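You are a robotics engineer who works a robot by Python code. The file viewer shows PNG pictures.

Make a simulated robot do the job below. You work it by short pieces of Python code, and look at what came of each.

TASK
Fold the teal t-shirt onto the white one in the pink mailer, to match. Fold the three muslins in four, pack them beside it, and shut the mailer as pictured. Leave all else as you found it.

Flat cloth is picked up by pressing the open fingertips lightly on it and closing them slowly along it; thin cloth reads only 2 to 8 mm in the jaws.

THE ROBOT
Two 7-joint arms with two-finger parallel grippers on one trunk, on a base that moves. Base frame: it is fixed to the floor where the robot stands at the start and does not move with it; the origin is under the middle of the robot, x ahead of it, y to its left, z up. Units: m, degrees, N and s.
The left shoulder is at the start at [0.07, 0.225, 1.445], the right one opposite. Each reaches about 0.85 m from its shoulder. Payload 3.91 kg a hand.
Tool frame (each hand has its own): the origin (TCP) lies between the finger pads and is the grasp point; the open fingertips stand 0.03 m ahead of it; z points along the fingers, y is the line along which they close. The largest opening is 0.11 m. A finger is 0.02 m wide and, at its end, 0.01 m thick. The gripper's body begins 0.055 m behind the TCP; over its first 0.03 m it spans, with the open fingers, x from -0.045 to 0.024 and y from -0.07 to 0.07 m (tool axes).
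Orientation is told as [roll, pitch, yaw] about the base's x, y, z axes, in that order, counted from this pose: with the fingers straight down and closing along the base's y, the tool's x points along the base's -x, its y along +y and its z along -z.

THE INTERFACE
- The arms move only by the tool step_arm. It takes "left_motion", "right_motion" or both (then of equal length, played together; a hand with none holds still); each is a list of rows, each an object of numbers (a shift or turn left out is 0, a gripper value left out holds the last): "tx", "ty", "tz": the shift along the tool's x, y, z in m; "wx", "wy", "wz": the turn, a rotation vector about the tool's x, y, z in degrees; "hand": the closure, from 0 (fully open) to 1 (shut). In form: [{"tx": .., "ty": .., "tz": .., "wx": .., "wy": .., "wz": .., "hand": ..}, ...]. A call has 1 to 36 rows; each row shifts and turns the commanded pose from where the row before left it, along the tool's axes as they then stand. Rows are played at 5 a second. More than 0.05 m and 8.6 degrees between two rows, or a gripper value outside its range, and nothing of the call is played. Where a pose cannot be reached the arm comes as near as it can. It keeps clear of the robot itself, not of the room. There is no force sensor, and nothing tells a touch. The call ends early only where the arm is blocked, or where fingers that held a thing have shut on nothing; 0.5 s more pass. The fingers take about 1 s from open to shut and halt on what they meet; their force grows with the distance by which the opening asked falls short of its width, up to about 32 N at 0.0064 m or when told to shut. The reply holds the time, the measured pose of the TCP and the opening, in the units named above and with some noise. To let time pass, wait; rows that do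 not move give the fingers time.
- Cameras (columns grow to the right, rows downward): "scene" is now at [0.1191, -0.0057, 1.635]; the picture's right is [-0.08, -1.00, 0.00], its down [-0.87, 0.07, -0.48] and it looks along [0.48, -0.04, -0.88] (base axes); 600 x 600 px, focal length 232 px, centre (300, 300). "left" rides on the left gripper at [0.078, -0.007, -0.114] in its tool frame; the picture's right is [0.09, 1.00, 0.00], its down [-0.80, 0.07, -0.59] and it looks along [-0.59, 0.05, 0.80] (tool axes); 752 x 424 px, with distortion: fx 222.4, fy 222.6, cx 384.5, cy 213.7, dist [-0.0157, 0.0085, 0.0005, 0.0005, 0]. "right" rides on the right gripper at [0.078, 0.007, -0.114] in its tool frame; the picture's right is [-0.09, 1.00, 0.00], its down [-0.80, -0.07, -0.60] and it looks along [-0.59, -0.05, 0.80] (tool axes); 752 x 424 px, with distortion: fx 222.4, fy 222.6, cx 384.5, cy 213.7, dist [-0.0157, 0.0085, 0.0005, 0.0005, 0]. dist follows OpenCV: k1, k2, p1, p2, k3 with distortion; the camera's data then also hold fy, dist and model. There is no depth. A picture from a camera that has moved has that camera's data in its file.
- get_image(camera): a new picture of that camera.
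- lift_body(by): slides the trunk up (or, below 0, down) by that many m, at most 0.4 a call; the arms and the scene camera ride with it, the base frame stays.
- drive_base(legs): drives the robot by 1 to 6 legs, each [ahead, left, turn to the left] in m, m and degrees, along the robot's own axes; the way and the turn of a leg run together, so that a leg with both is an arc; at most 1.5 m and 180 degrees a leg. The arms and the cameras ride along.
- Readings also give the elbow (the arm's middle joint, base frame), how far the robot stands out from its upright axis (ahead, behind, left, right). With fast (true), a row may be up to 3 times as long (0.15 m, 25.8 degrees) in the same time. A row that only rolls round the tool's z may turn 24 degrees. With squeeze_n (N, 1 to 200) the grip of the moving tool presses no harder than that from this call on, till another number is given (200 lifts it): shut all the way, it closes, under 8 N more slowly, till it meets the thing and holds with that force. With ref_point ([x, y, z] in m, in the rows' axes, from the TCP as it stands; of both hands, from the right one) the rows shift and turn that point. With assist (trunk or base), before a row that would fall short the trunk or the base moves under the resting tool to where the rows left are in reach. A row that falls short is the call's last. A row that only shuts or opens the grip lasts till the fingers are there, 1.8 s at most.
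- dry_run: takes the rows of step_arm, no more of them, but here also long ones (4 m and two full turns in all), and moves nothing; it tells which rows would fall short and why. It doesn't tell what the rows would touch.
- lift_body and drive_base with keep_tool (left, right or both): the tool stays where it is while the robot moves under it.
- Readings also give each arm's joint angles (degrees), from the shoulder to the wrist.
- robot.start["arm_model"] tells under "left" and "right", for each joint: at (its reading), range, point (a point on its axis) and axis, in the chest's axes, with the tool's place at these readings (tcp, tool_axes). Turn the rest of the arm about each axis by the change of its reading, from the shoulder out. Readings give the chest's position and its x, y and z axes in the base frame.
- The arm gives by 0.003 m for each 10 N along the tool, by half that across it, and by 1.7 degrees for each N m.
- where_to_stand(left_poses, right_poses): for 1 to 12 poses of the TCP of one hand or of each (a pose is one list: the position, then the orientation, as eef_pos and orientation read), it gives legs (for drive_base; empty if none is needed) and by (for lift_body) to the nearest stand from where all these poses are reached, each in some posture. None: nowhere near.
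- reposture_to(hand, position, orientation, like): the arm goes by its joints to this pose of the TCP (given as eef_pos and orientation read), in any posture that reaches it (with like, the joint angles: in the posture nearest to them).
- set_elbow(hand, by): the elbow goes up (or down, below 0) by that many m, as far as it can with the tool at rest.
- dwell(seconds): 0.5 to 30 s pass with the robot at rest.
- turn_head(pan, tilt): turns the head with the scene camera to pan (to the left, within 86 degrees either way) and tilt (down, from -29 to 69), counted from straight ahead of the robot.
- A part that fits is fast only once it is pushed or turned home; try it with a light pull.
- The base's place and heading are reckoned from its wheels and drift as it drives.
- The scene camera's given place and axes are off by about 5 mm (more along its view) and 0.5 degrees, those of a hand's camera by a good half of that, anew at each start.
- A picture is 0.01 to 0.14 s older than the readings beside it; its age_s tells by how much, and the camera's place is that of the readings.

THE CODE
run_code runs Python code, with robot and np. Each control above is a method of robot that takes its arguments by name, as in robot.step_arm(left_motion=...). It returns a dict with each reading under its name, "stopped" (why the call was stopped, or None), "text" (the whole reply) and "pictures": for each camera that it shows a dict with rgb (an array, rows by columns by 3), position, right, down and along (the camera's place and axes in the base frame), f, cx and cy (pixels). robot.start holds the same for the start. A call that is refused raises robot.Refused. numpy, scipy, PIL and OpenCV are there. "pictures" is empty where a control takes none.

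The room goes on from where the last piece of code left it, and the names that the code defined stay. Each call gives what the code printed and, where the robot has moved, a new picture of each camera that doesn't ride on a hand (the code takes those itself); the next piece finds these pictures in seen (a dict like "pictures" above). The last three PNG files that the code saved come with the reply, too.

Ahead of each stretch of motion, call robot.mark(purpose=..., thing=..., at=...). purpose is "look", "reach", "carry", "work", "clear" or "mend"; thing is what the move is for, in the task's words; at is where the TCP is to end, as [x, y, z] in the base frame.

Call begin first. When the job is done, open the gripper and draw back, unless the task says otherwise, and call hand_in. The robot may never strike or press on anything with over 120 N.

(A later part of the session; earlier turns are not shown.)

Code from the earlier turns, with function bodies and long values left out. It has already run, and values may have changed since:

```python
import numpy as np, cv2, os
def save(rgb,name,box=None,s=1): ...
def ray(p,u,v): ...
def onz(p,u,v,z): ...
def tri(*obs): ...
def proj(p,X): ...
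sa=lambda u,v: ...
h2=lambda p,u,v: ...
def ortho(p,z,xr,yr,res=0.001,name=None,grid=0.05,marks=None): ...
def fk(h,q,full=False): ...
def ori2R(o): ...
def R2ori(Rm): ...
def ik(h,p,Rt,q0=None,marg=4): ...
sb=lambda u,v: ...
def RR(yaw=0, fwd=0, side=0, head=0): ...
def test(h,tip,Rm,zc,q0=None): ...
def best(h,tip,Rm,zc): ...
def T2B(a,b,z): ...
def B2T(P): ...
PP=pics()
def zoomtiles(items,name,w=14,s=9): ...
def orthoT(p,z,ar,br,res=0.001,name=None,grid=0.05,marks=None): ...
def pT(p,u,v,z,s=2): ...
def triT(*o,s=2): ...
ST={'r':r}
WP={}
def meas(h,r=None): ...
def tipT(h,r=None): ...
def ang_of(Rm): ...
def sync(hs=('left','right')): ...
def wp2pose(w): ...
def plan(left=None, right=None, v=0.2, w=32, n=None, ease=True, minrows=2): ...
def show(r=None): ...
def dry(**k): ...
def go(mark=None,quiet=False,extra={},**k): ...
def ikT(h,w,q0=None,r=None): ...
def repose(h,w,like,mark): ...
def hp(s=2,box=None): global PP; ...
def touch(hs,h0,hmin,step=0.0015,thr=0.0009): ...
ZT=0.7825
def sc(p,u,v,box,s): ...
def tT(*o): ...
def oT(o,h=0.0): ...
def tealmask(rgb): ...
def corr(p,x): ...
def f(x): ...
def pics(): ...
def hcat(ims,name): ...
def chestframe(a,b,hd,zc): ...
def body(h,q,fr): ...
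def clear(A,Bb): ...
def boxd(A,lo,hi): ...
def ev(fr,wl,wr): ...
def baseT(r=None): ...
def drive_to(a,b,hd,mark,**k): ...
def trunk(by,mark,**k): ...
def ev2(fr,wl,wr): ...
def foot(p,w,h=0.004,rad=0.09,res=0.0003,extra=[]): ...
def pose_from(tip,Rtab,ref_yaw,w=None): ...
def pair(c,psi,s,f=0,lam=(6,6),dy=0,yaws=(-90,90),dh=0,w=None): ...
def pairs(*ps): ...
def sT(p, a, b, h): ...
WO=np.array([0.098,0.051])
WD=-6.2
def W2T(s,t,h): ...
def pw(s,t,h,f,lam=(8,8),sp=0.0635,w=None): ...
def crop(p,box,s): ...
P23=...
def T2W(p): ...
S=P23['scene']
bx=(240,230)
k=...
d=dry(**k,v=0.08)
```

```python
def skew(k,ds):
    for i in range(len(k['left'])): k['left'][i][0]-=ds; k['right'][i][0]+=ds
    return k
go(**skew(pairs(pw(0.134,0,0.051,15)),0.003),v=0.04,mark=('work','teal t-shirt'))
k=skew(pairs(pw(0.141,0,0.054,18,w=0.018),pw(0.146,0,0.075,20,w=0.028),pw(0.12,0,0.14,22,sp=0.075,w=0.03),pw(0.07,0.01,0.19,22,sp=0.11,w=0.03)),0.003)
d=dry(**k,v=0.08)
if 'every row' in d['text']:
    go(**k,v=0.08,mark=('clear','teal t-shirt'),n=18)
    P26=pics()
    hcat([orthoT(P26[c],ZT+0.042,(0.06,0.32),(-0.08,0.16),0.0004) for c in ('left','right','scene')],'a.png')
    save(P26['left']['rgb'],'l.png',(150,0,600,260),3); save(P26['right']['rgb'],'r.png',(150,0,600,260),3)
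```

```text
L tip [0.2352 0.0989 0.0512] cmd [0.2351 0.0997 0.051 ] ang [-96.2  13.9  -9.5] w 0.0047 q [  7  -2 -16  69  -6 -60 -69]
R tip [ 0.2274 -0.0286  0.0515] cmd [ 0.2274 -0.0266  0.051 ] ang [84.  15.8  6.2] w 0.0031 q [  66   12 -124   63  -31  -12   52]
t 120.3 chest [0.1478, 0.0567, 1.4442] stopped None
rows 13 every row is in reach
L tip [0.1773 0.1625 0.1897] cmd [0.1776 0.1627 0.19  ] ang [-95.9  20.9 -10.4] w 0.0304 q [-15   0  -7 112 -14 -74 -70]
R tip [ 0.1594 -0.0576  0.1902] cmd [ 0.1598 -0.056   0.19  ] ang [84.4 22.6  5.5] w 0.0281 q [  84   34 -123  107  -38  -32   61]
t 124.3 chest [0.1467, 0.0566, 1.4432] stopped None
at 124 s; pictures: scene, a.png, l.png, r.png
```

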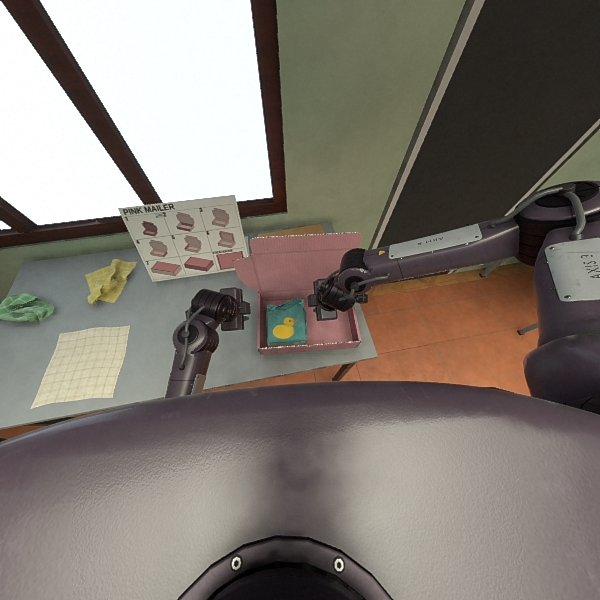

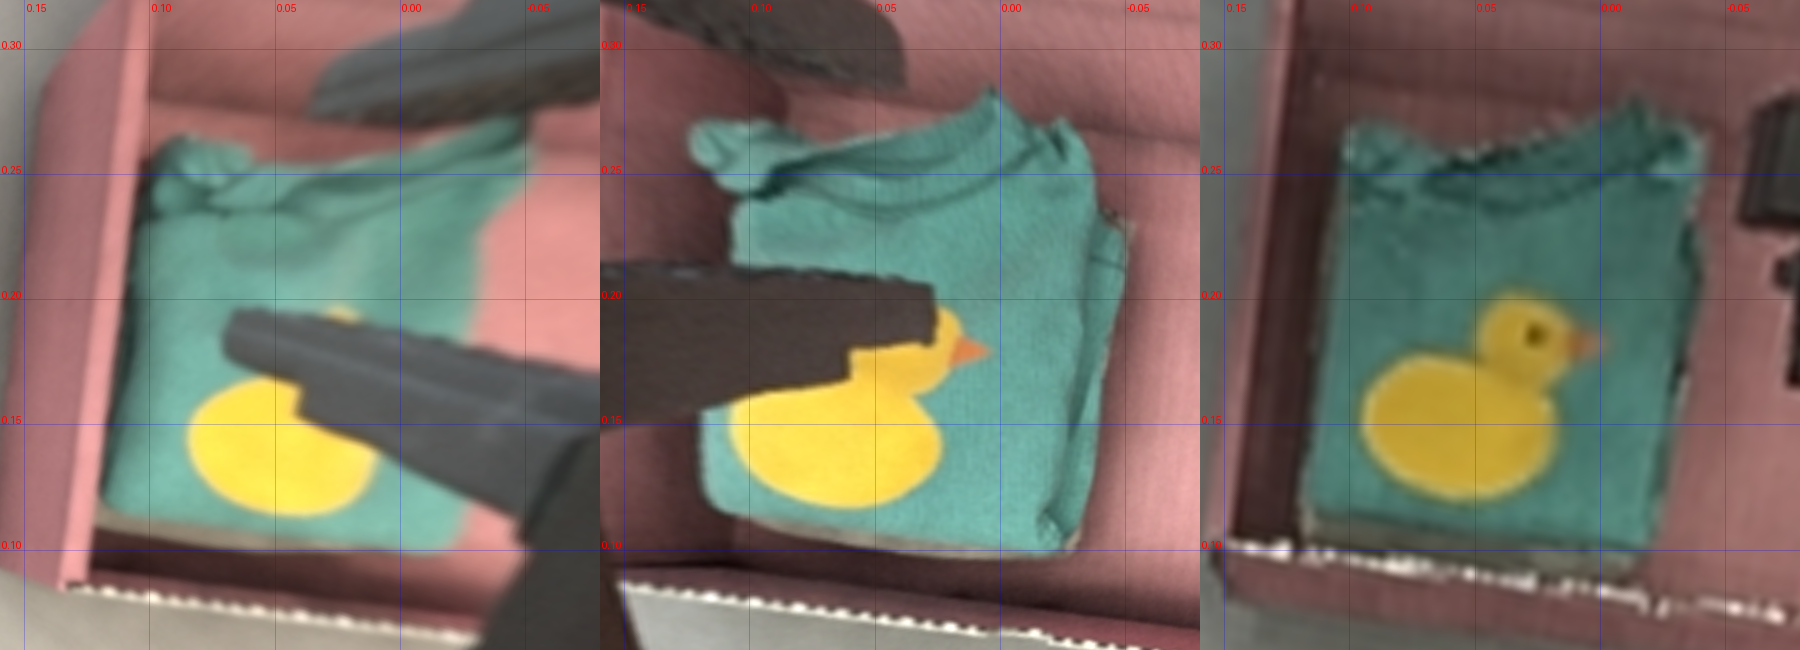

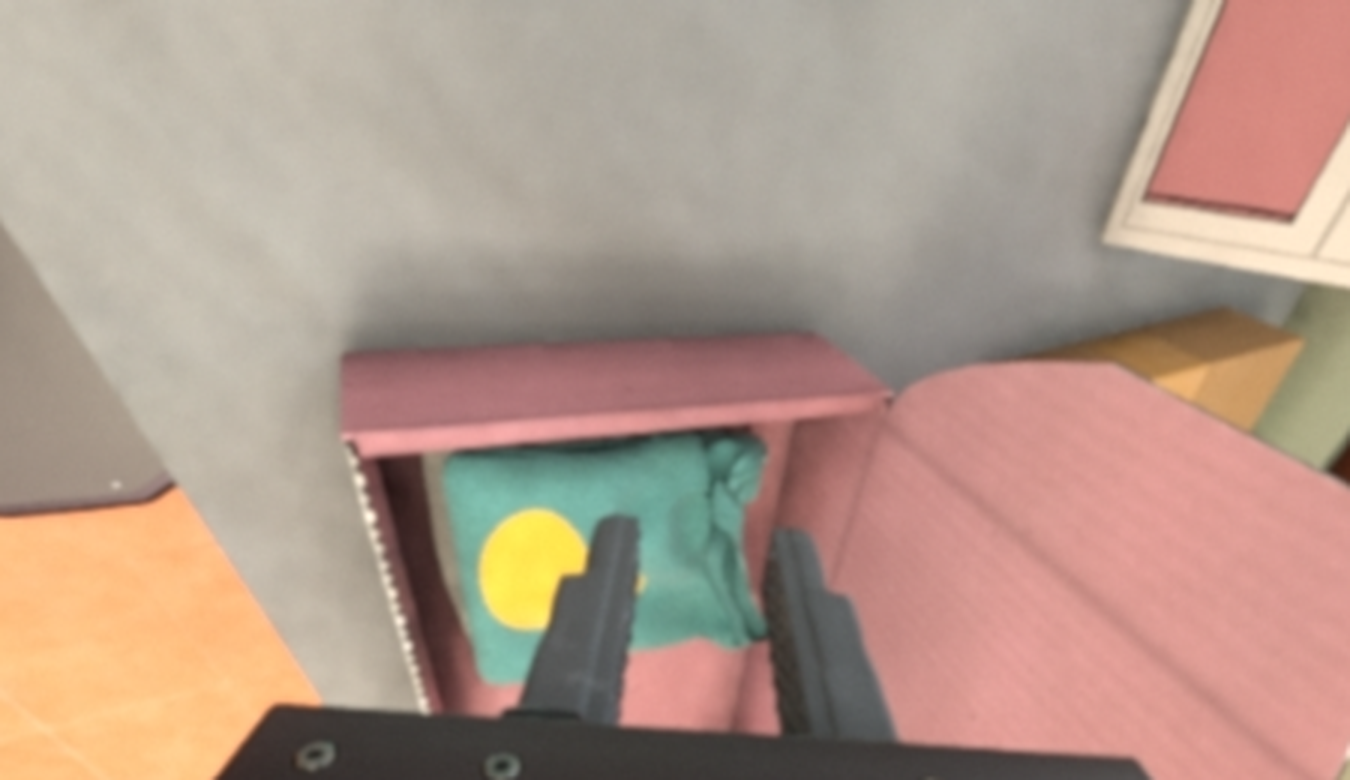

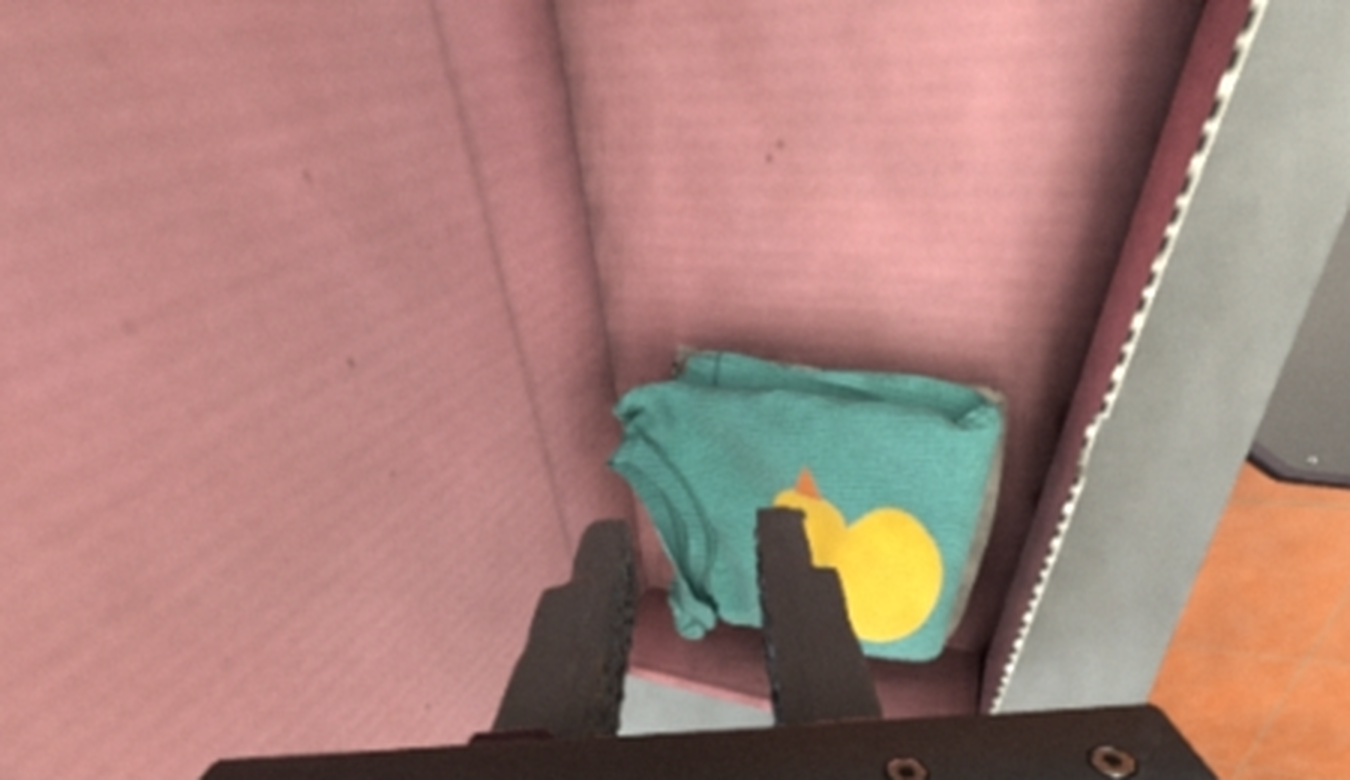

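```python
bx=(150,0); Lp,Rp=P26['left'],P26['right']
def t2(l,r): 
    t,e=tT(sc(Lp,*l,bx,3),sc(Rp,*r,bx,3)); return T2W(t),e
print('L lump',t2((738,478),(697,636)))
print('R collar tip',t2((765,632),(609,462)))
print('R shoulder',t2((740,647),(620,405)))
print('duck left',t2((538,509),(878,641)))
print('fold L',t2((447,460),(935,657)),'fold R',t2((480,680),(1000,410)))
hcat([crop(Lp,(370,130,420,225),10),crop(Rp,(340,115,410,220),9)],'b.png')
```

```text
L lump (array([0.137 , 0.0582, 0.0688]), [0.0014, 0.0014])
R collar tip (array([ 0.1685, -0.0468,  0.0705]), [0.0025, 0.0025])
R shoulder (array([ 0.1627, -0.0694,  0.0586]), [0.0041, 0.0041])
duck left (array([0.0441, 0.0483, 0.0564]), [0.0022, 0.0022])
fold L (array([0.0129, 0.0671, 0.0402]), [0.0002, 0.0002]) fold R (array([ 0.0081, -0.071 ,  0.0379]), [0.0011, 0.0011])
at 124 s; pictures: b.png
```

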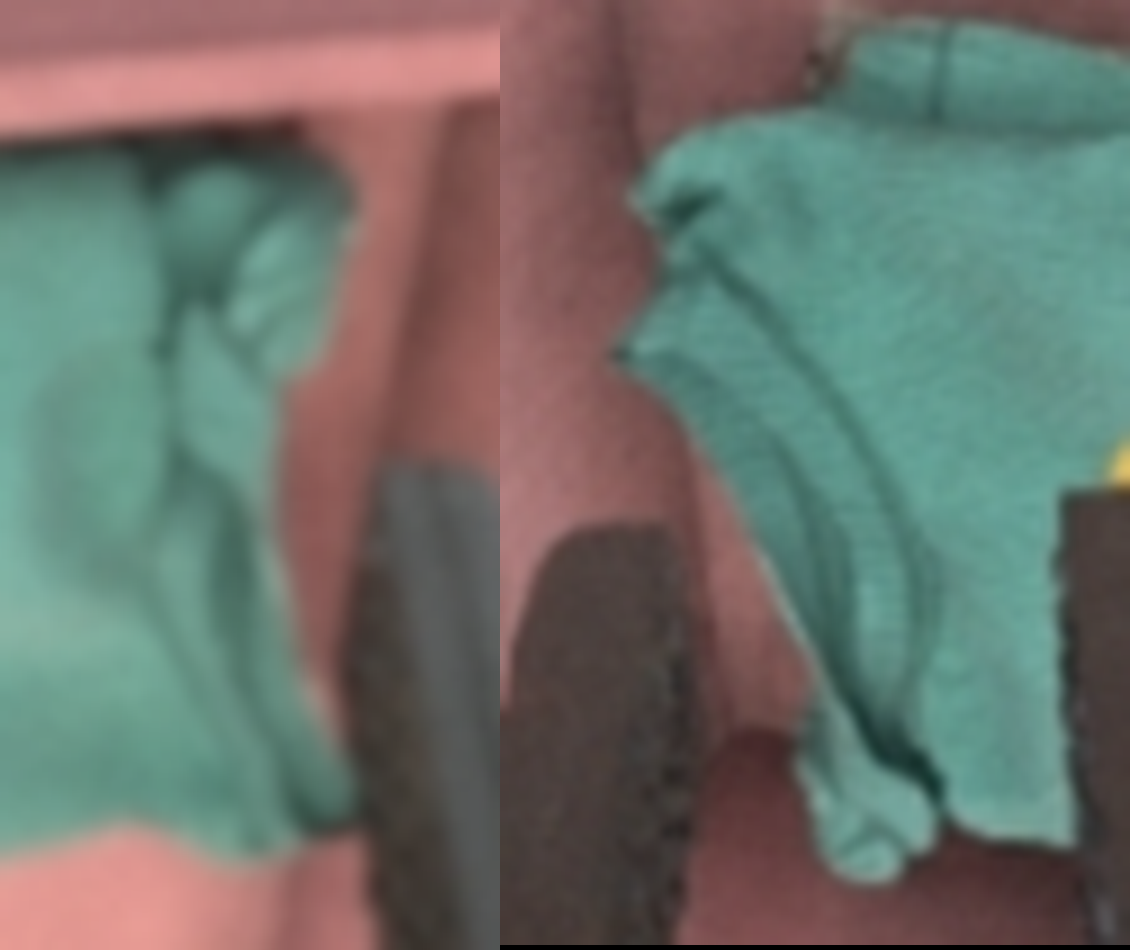

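```python
def hw(s,t,h,yaw,f,side,w=None): return pose_from(W2T(s,t,h),RR(yaw,f,side,WD),yaw+WD,w)
Lw=[hw(0.09,0.06,0.11,-90,24,-8,0.004),hw(0.108,0.054,0.062,-90,26,-6),hw(0.13,0.054,0.053,-90,28,-6),hw(0.168,0.054,0.048,-90,30,-6),hw(0.172,0.054,0.075,-90,32,-6),hw(0.12,0.09,0.15,-90,26,-8,0.03),hw(0.07,0.13,0.18,-90,20,-8)]
d=dry(left=Lw,v=0.1)
if 'every row' in d['text']:
    go(left=Lw[:2],v=0.14,mark=('reach','teal t-shirt','left'),quiet=True)
    go(left=Lw[2:4],v=0.05,mark=('work','teal t-shirt','left'),quiet=True)
    go(left=Lw[4:],v=0.15,mark=('clear','teal t-shirt','left'))
    P27=pics()
    hcat([orthoT(P27[c],ZT+0.05,(0.06,0.32),(-0.08,0.16),0.0004) for c in ('left','right','scene')],'a.png')
    save(P27['right']['rgb'],'r.png',(300,90,520,240),6)
```

```text
rows 22 every row is in reach
L tip [0.1821 0.1719 0.1806] cmd [0.1816 0.1727 0.18  ] ang [-96.2  19.3 -10. ] w 0.0296 q [-14  -1  -4 110 -18 -75 -69]
R tip [ 0.1598 -0.0577  0.1898] cmd [ 0.1598 -0.056   0.19  ] ang [84.4 22.5  5.5] w 0.0281 q [  83   34 -123  107  -38  -32   61]
t 130.6 chest [0.1472, 0.0565, 1.4434] stopped None
at 131 s; pictures: scene, a.png, r.png
```

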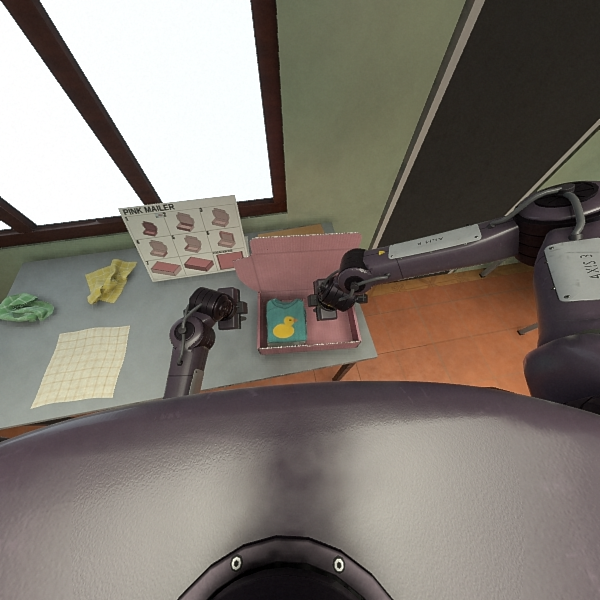

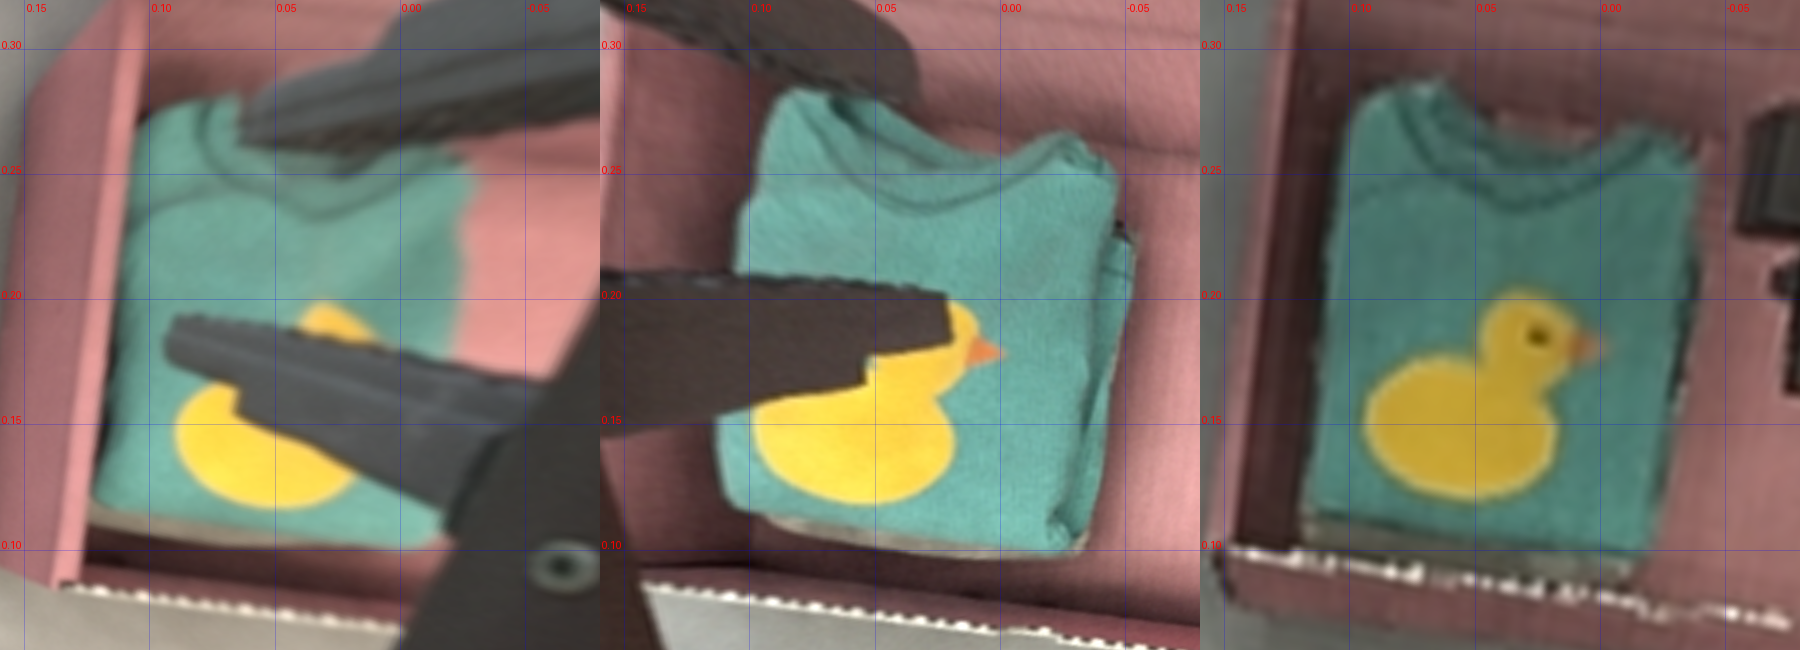

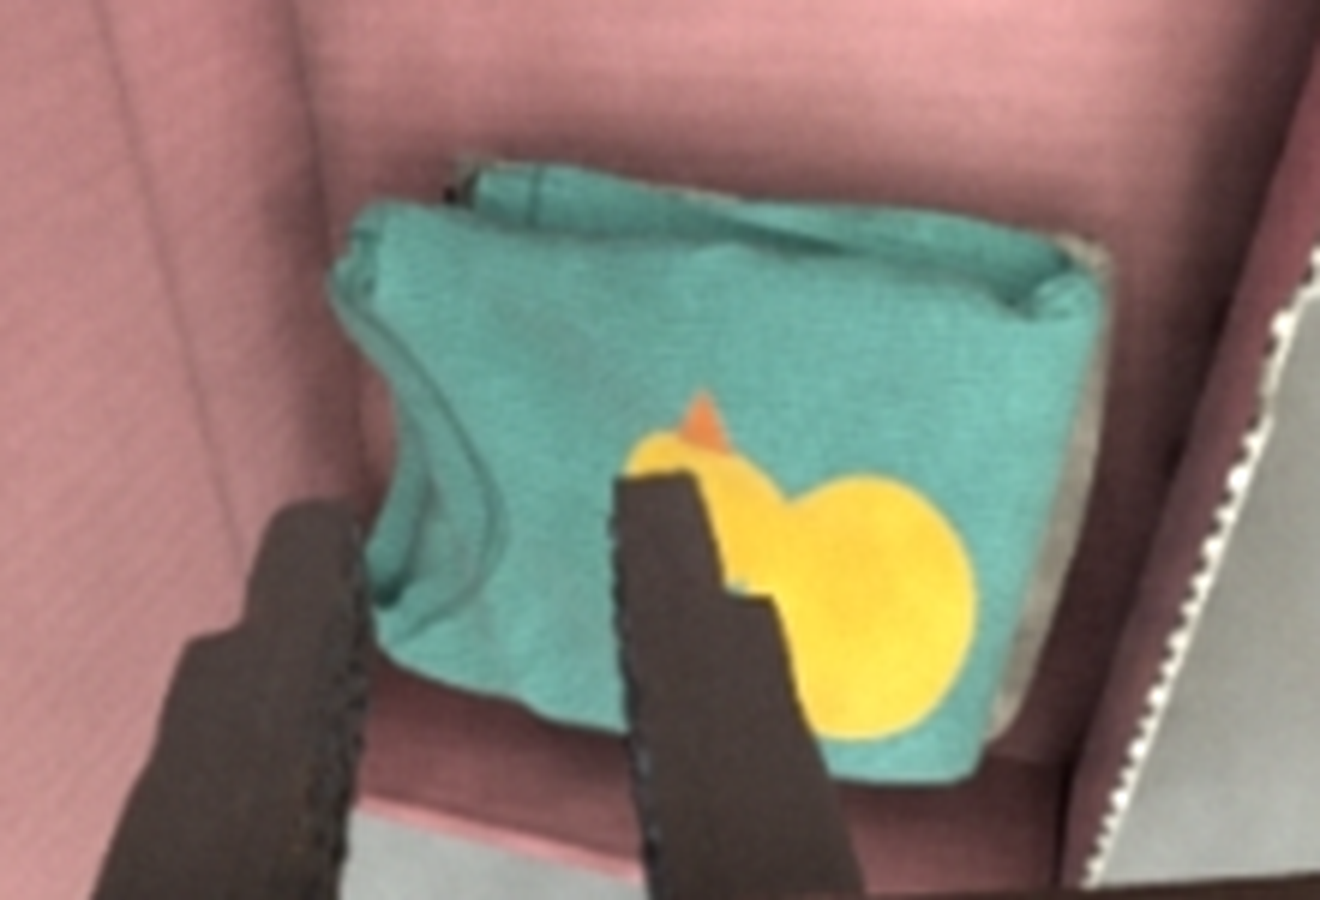

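```python
UP={'right':[75,10,-110,70,-50,-15,100],'left':[75,10,-110,70,-50,-15,-100]}
DN={'right':[25,10,-20,80,20,-80,0],'left':[25,10,-20,80,-20,-80,0]}
def ev3(fr,wl,wr,sl,sr):
    ql,el=ikT('left',wl,sl,fr); qr,er=ikT('right',wr,sr,fr)
    A=body('left',ql,fr); Bb=body('right',qr,fr)
    return round(el),round(er),float(round(clear(A,Bb),3)),ql.round().astype(int).tolist(),qr.round().astype(int).tolist()
for a,b,hd,zc in [(-0.26,0.45,28,1.30),(-0.26,0.5,28,1.30),(-0.26,0.55,20,1.30)]:
    fr=chestframe(a,b,hd,zc); print(a,b,hd,zc)
    print('  near',ev3(fr,[0.06,0.905,0,-90,0,0],[0.05,0.675,0,90,0,0],DN['left'],UP['right']))
    print('  apex',ev3(fr,[0.175,0.895,0.11,-90,8,5],[0.165,0.668,0.11,90,8,5],DN['left'],UP['right']))
    print('  far ',ev3(fr,[0.28,0.885,0.01,-90,10,5],[0.275,0.66,0.01,90,5,0],DN['left'],UP['right']))
    print('  end ',ev3(fr,[0.18,0.665,0,0,12,0],[0.283,0.665,0,180,-3,0],DN['left'],UP['right']))
```

```text
-0.26 0.45 28 1.3
  near (0, 0, 0.11, [18, 4, 13, 72, -71, -90, -60], [72, 0, -112, 77, -65, -13, 106])
  apex (0, 0, 0.107, [31, -3, 9, 72, -65, -97, -60], [89, 12, -111, 89, -66, -10, 105])
  far  (0, 0, 0.086, [53, -1, -23, 21, -30, -58, -74], [77, 2, -118, 48, -59, 4, 80])
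  end  (0, 0, 0.031, [12, -3, -30, 79, -14, -79, 16], [76, -7, -135, 31, -53, 29, -9])
-0.26 0.5 28 1.3
  near (0, 0, 0.11, [13, -1, 10, 79, -70, -93, -58], [73, 8, -114, 89, -63, -17, 108])
  apex (0, 0, 0.107, [25, -7, 4, 79, -59, -100, -61], [88, 22, -110, 99, -67, -14, 104])
  far  (0, 0, 0.086, [49, -1, -28, 31, -35, -61, -62], [79, 13, -117, 62, -58, -2, 81])
  end  (0, 0, 0.04, [17, -2, -38, 76, -31, -77, 41], [81, 5, -132, 51, -50, 21, -7])
-0.26 0.55 20 1.3
  near (0, 0, 0.11, [2, -5, 16, 92, -64, -96, -61], [73, 7, -116, 92, -63, -18, 104])
  apex (0, 0, 0.107, [16, -8, 7, 93, -52, -103, -65], [88, 20, -110, 101, -66, -14, 99])
  far  (0, 0, 0.086, [39, 7, -26, 50, -45, -67, -47], [79, 10, -118, 63, -57, -1, 76])
  end  (0, 0, 0.04, [10, -1, -39, 83, -9, -80, 29], [81, 1, -132, 50, -51, 21, -12])
at 131 s; pictures: none, as the robot has not moved
```

```python
LID=([0.255,-0.28,0.08],[0.33,0.195,0.37])
fr=chestframe(-0.26,0.5,28,1.30)
print(boxd(body('right',ST['r']['right_joint angles'],fr),*LID))
drive_to(-0.26,0.5,28,('reach','cream muslin','left'))
P28=hp()
orthoT(PP['left'],ZT+0.001,(0,0.4),(0.58,1.0),0.0004,'a.png')
```

```text
0.11681122661622695
base [-0.268  0.49  28.8  ]
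L tip [0.0598 0.8352 0.18  ] cmd [0.0598 0.8352 0.18  ] ang [-62.6  21.4   2.8] w 0.0296 q [-14  -1  -4 110 -18 -75 -69]
R tip [0.1758 0.6357 0.1899] cmd [0.1758 0.6357 0.1899] ang [118.8  15.4  17.4] w 0.0281 q [  83   34 -123  107  -38  -32   61]
t 133.7 chest [0.1221, 0.4659, 1.4434] stopped None
at 134 s; pictures: scene, l.png, r.png, a.png
```

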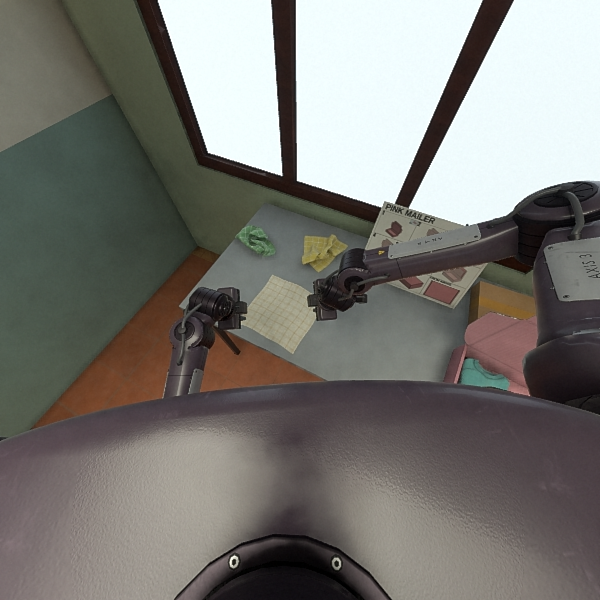

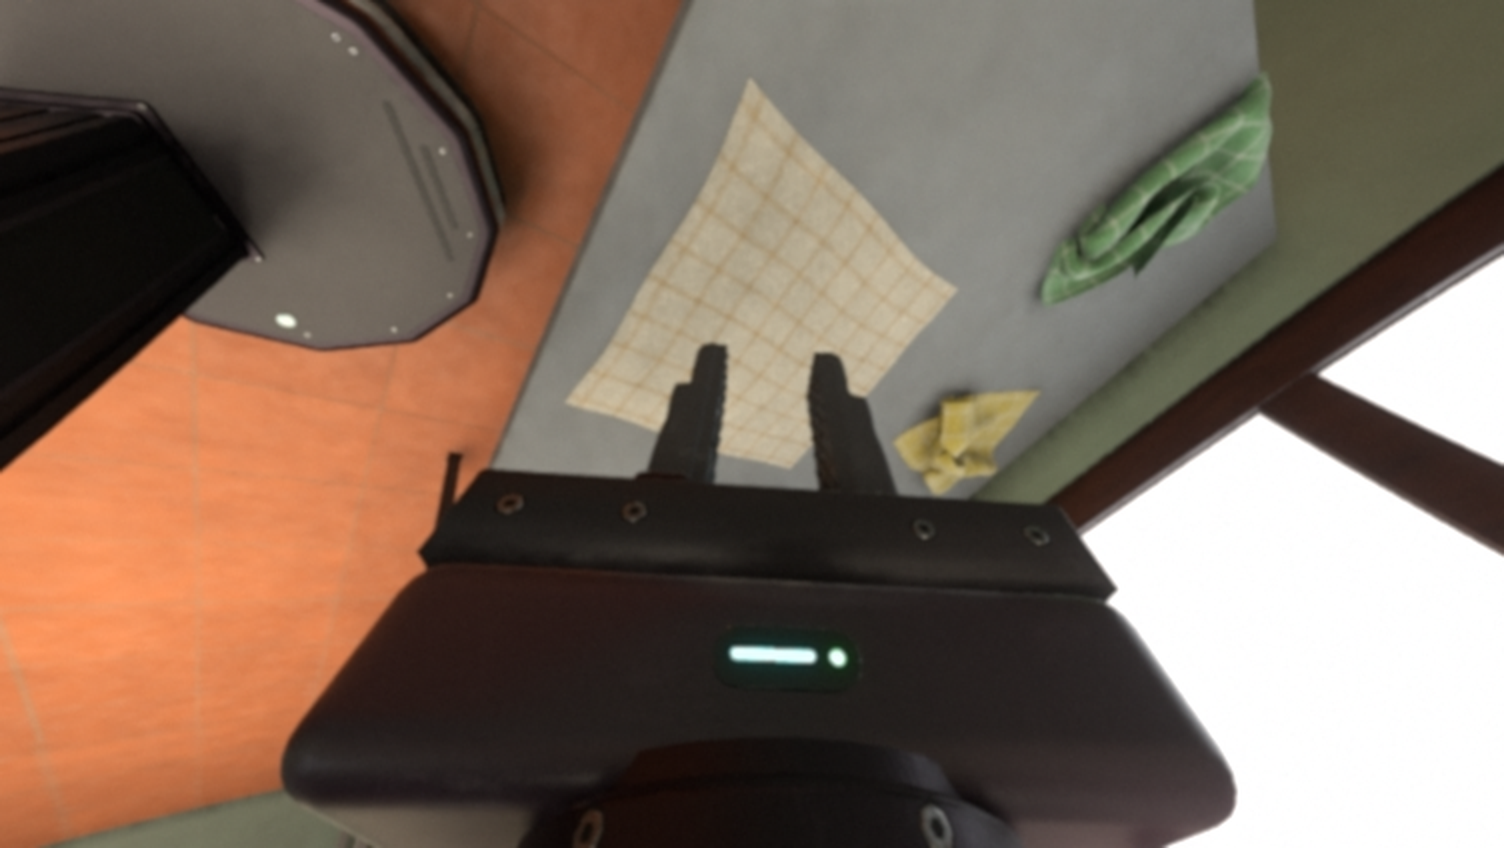

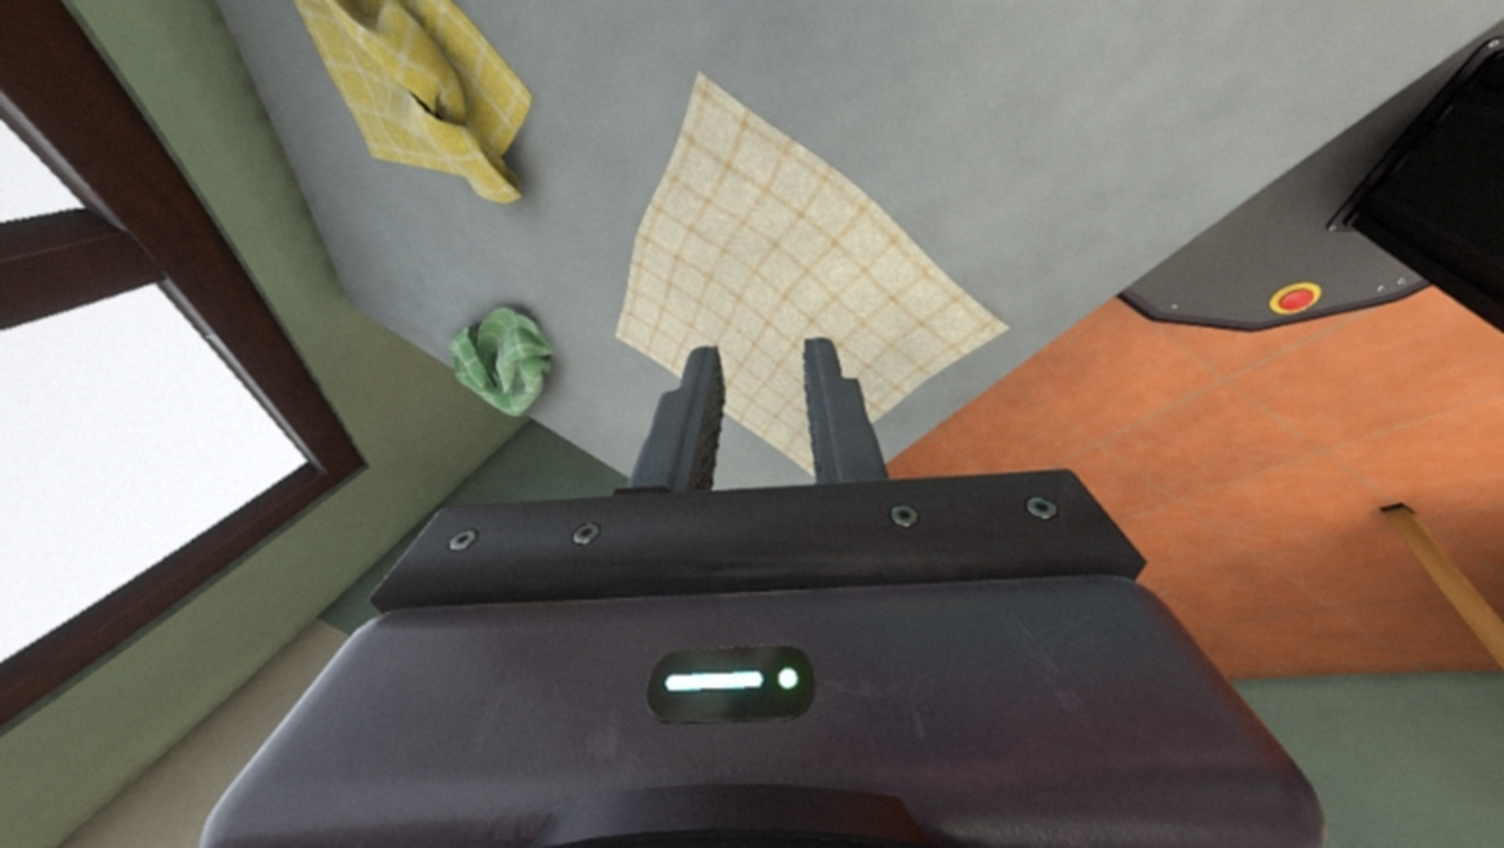

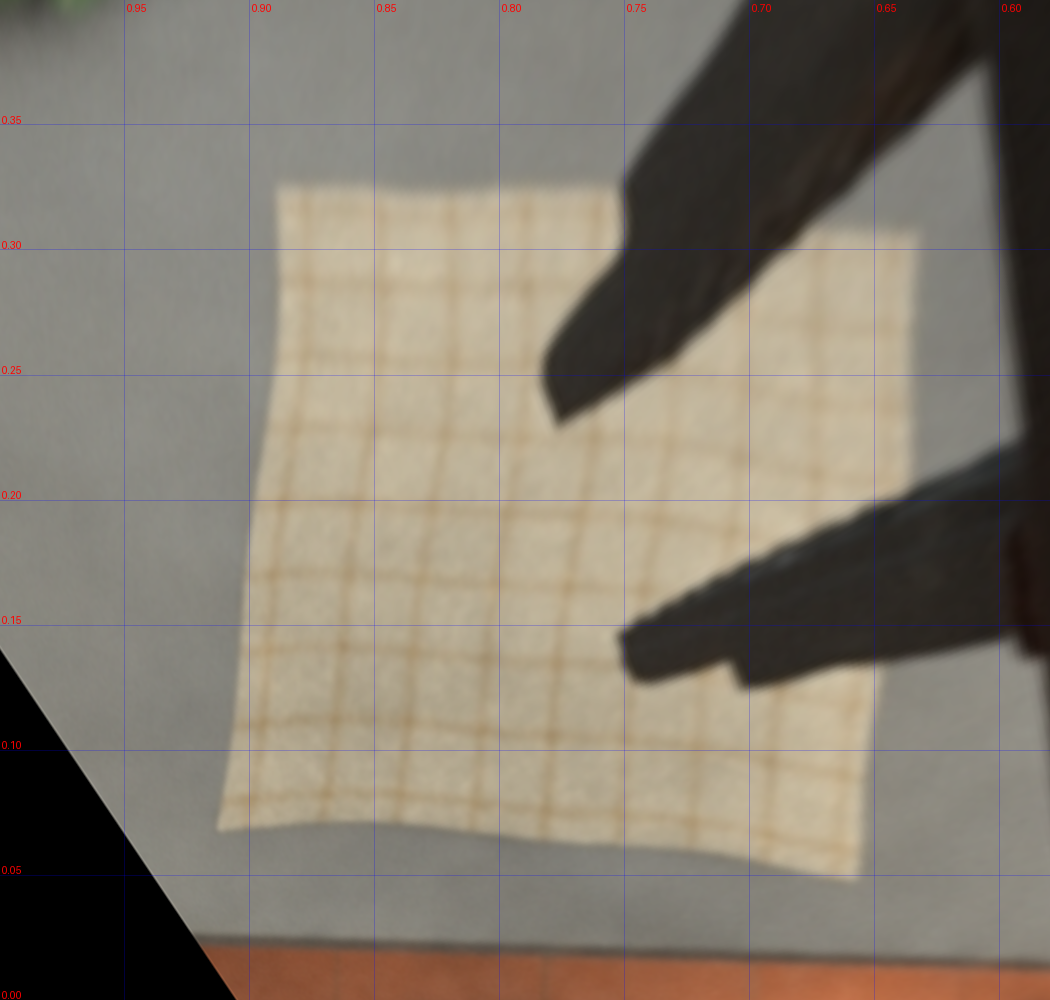

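```python
print(tT(h2(P28['left'],566,402),h2(P28['right'],1008,326)),tT(h2(P28['left'],793,468),h2(P28['right'],700,70)),tT(h2(P28['left'],957,291),h2(P28['right'],615,336)),oT(h2(P28['left'],751,78),0.001))
trunk(-0.13,('reach','cream muslin','left'))
Lw=[[0.07,0.89,0.035,-88,5,0,0.028],[0.074,0.901,0.012,-95,0,0]]
Rw=[[0.07,0.66,0.035,95,4,4,0.028],[0.055,0.666,0.012,85,0,0]]
d=dry(left=Lw,right=Rw,v=0.15)
if 'every row' in d['text']:
    go(left=Lw,right=Rw,v=0.15,mark=('reach','cream muslin'))
    P29=pics(); hcat([foot(P29[h],WP[h],0.0005,0.06,0.0002) for h in ('left','right')],'a.png')
```

```text
(array([0.0487, 0.6587, 0.0016]), [0.0, 0.0]) (array([ 3.096e-01,  6.341e-01, -3.000e-04]), [0.0015, 0.0015]) (array([0.3284, 0.8885, 0.0022]), [0.0021, 0.0021]) [0.069  0.9135 0.001 ]
L tip [0.06   0.8345 0.0507] cmd [0.06   0.8345 0.0507] ang [-62.6  21.4   2.8] w 0.0296 q [-13  -1  -4 110 -18 -75 -68]
R tip [0.1761 0.6355 0.0606] cmd [0.1761 0.6355 0.0606] ang [118.8  15.5  17.5] w 0.0281 q [  84   34 -123  107  -38  -32   61]
t 135.8 chest [0.1219, 0.4649, 1.3132] stopped None
rows 8 every row is in reach
L tip [0.0732 0.9016 0.011 ] cmd [0.074 0.901 0.012] ang [-94.9  -0.3   0.1] w 0.0296 q [ 11  -1   2  81 -35 -92 -91]
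R tip [0.0539 0.6658 0.0114] cmd [0.055 0.666 0.012] ang [85.   0.   0.1] w 0.0281 q [  68   12 -108   89  -66  -21  110]
t 137.9 chest [0.1222, 0.4658, 1.3137] stopped None
at 138 s; pictures: scene, a.png
```

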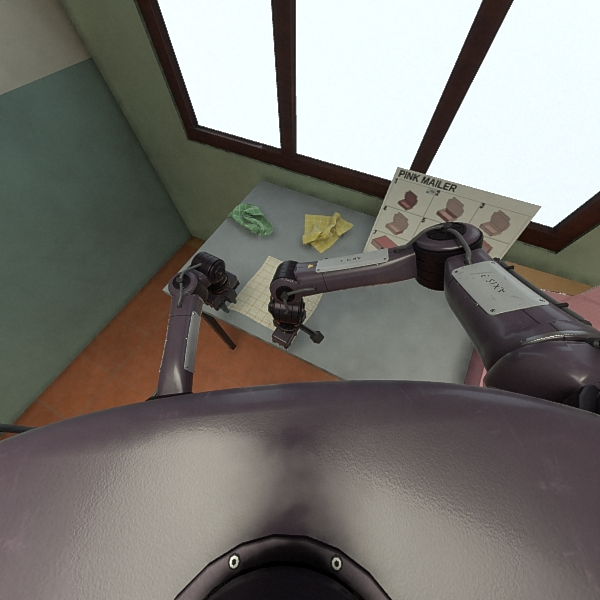

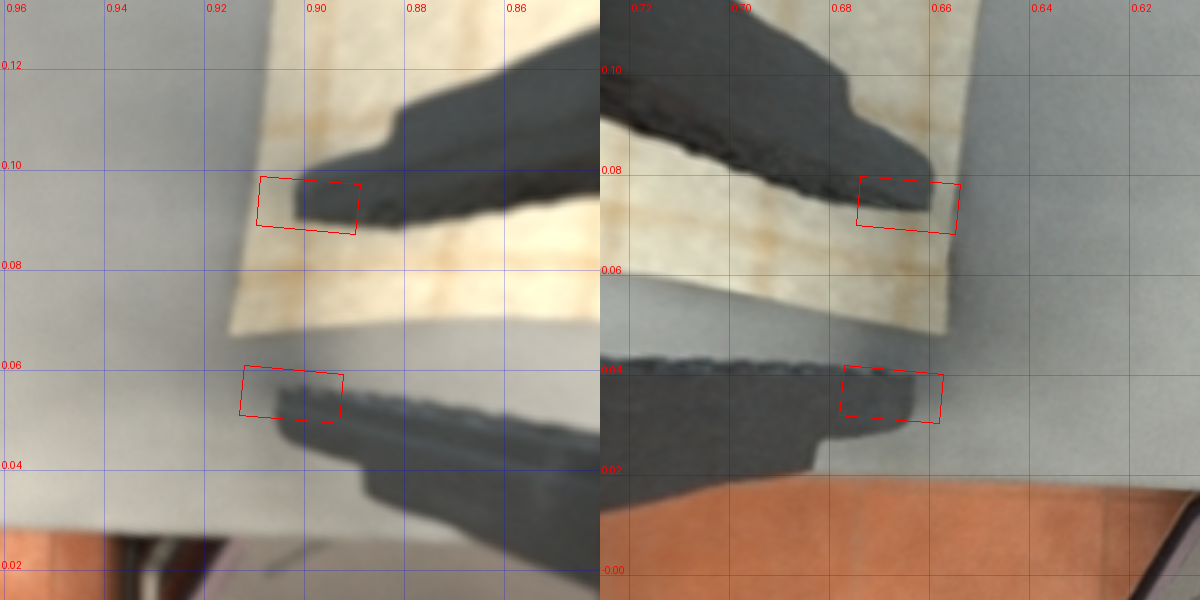

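```python
def pinch(sh,n=8,press=-0.0017,mark=None,pre={}):
    # sh: per hand, the shift (da,db) of the hand while the fingers close
    go(**{h:[*(pre.get(h) or (None,None)),press] for h in sh},v=0.04,mark=mark,quiet=True)
    print('press',{h:round(tipT(h)[2]-WP[h][2],4) for h in sh},{h:round(tipT(h)[2],4) for h in sh})
    go(**{h:[WP[h][0]+sh[h][0],WP[h][1]+sh[h][1],None,None,None,None,0.0] for h in sh},n=n,ease=False)
pinch({'left':(0.013,-0.001),'right':(0.013,-0.001)},mark=('work','cream muslin'),pre={'right':(0.057,0.667)})
Lw=[[0.10,0.899,0.04,-95,2,0]]
Rw=[[0.083,0.666,0.04,85,2,0]]
go(left=Lw,right=Rw,v=0.1)
P30=hp(3,(180,20,560,280))
```

```text
press {'left': np.float64(0.0008), 'right': np.float64(0.0005)} {'left': np.float64(-0.0009), 'right': np.float64(-0.0012)}
L tip [ 8.640e-02  9.007e-01 -9.000e-04] cmd [ 0.087   0.9    -0.0017] ang [-95.    0.1  -0.1] w 0.0 q [ 13   0   0  76 -34 -89 -90]
R tip [ 0.0683  0.6661 -0.0011] cmd [ 0.07    0.666  -0.0017] ang [85.2  0.1 -0. ] w 0.0 q [  68   12 -109   85  -64  -20  106]
t 141.0 chest [0.1216, 0.4654, 1.3137] stopped None
L tip [0.0992 0.8994 0.0395] cmd [0.1   0.899 0.04 ] ang [-95.    1.9   0.1] w 0.0 q [ 14  -3   3  82 -36 -95 -91]
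R tip [0.0823 0.6653 0.0391] cmd [0.083 0.666 0.04 ] ang [85.2  1.6  0.1] w 0.0 q [  72   14 -107   91  -69  -19  110]
t 142.8 chest [0.1223, 0.4659, 1.3127] stopped None
at 143 s; pictures: scene, l.png, r.png
```

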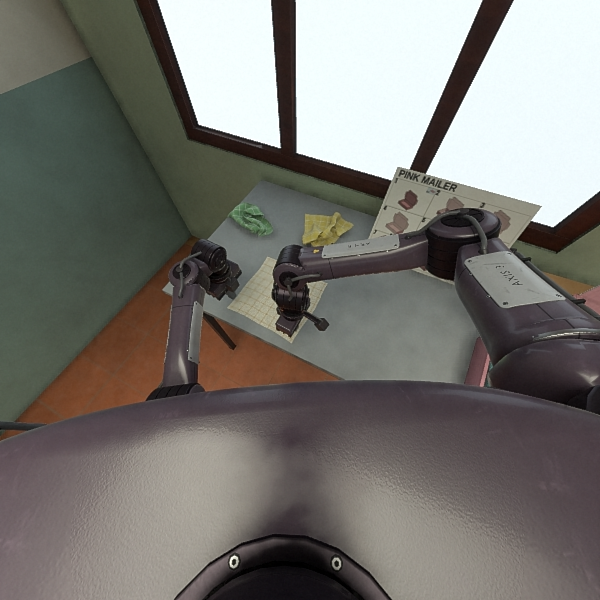

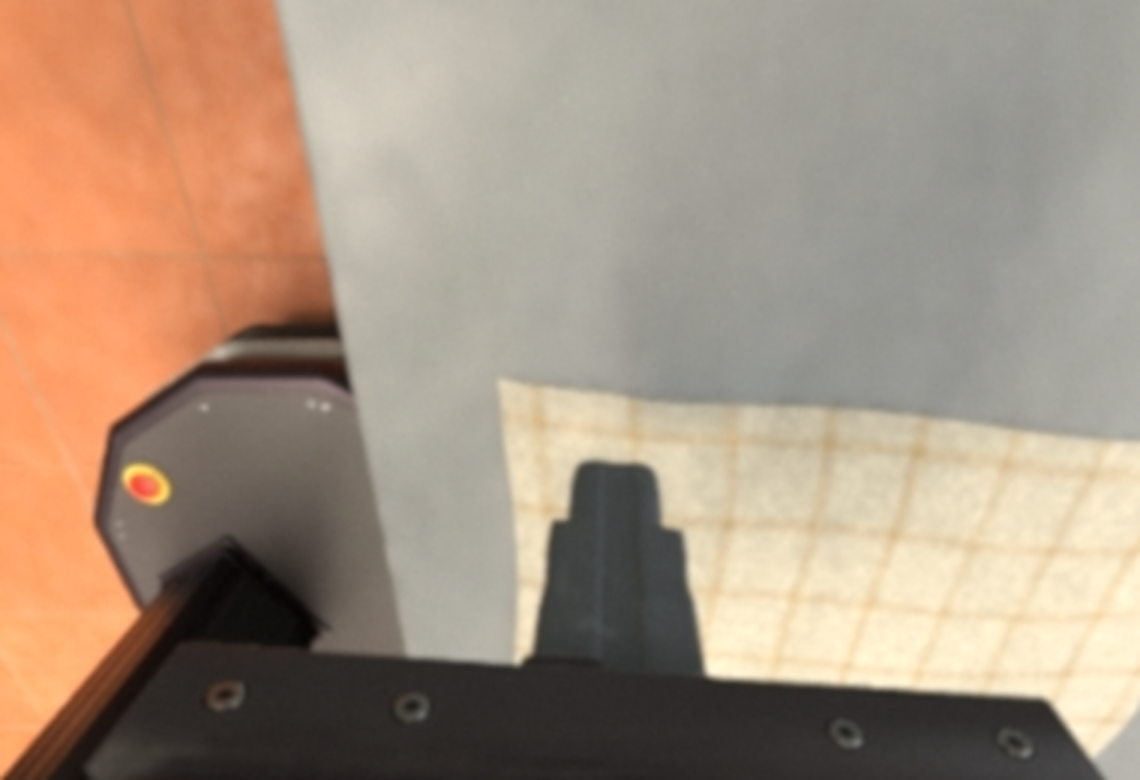

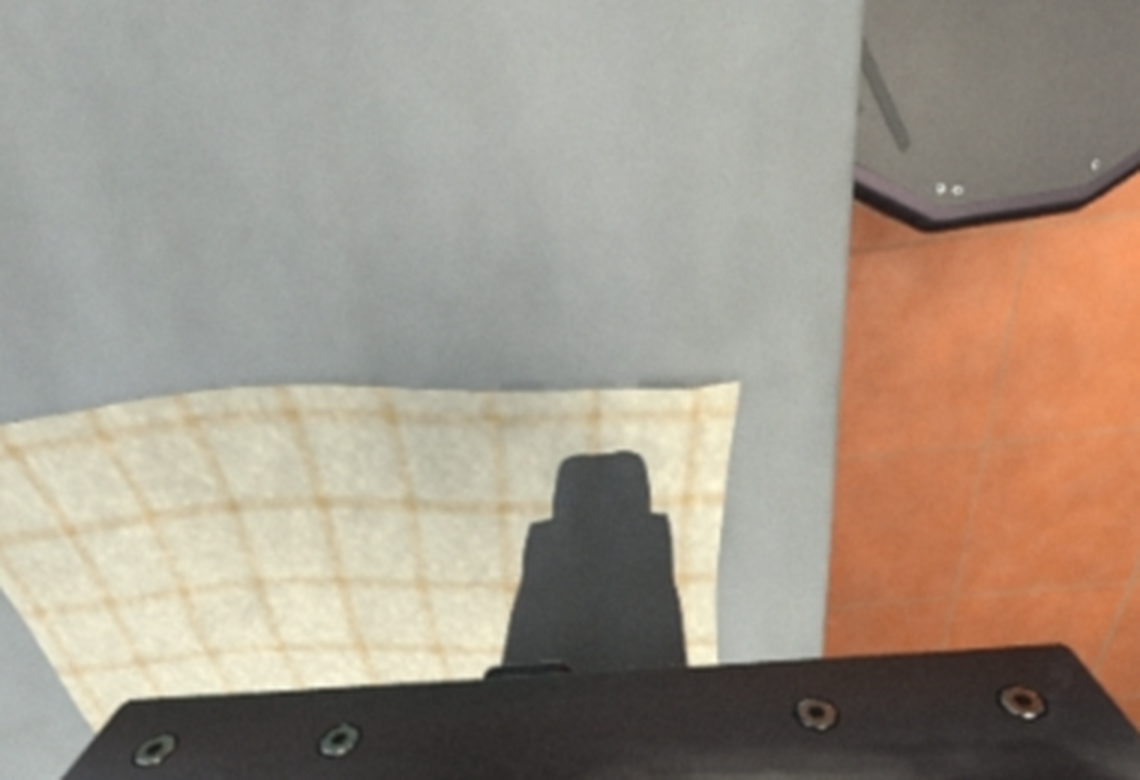

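```python
go(left=[[0.097,0.899,0.02,-95,0,0,0.038],[0.096,0.899,0.006]],right=[[0.078,0.666,0.02,85,0,0,0.038],[0.077,0.666,0.006]],v=0.04,mark=('mend','cream muslin'),quiet=True)
pinch({'left':(0.012,-0.001),'right':(0.012,-0.001)},n=10,press=-0.003,mark=('work','cream muslin'))
P31=hp(3,(180,20,560,280))
```

```text
press {'left': np.float64(0.0021), 'right': np.float64(0.0018)} {'left': np.float64(-0.0009), 'right': np.float64(-0.0012)}
L tip [ 0.1071  0.8988 -0.0009] cmd [ 0.108  0.898 -0.003] ang [-95.2   0.1   0.2] w 0.0 q [ 17   1  -2  72 -33 -88 -89]
R tip [ 0.0869  0.6663 -0.0012] cmd [ 0.089  0.665 -0.003] ang [85.   0.   0.3] w 0.002 q [  68   13 -109   84  -64  -18  103]
t 147.7 chest [0.1209, 0.4651, 1.3127] stopped None
at 148 s; pictures: scene, l.png, r.png
```

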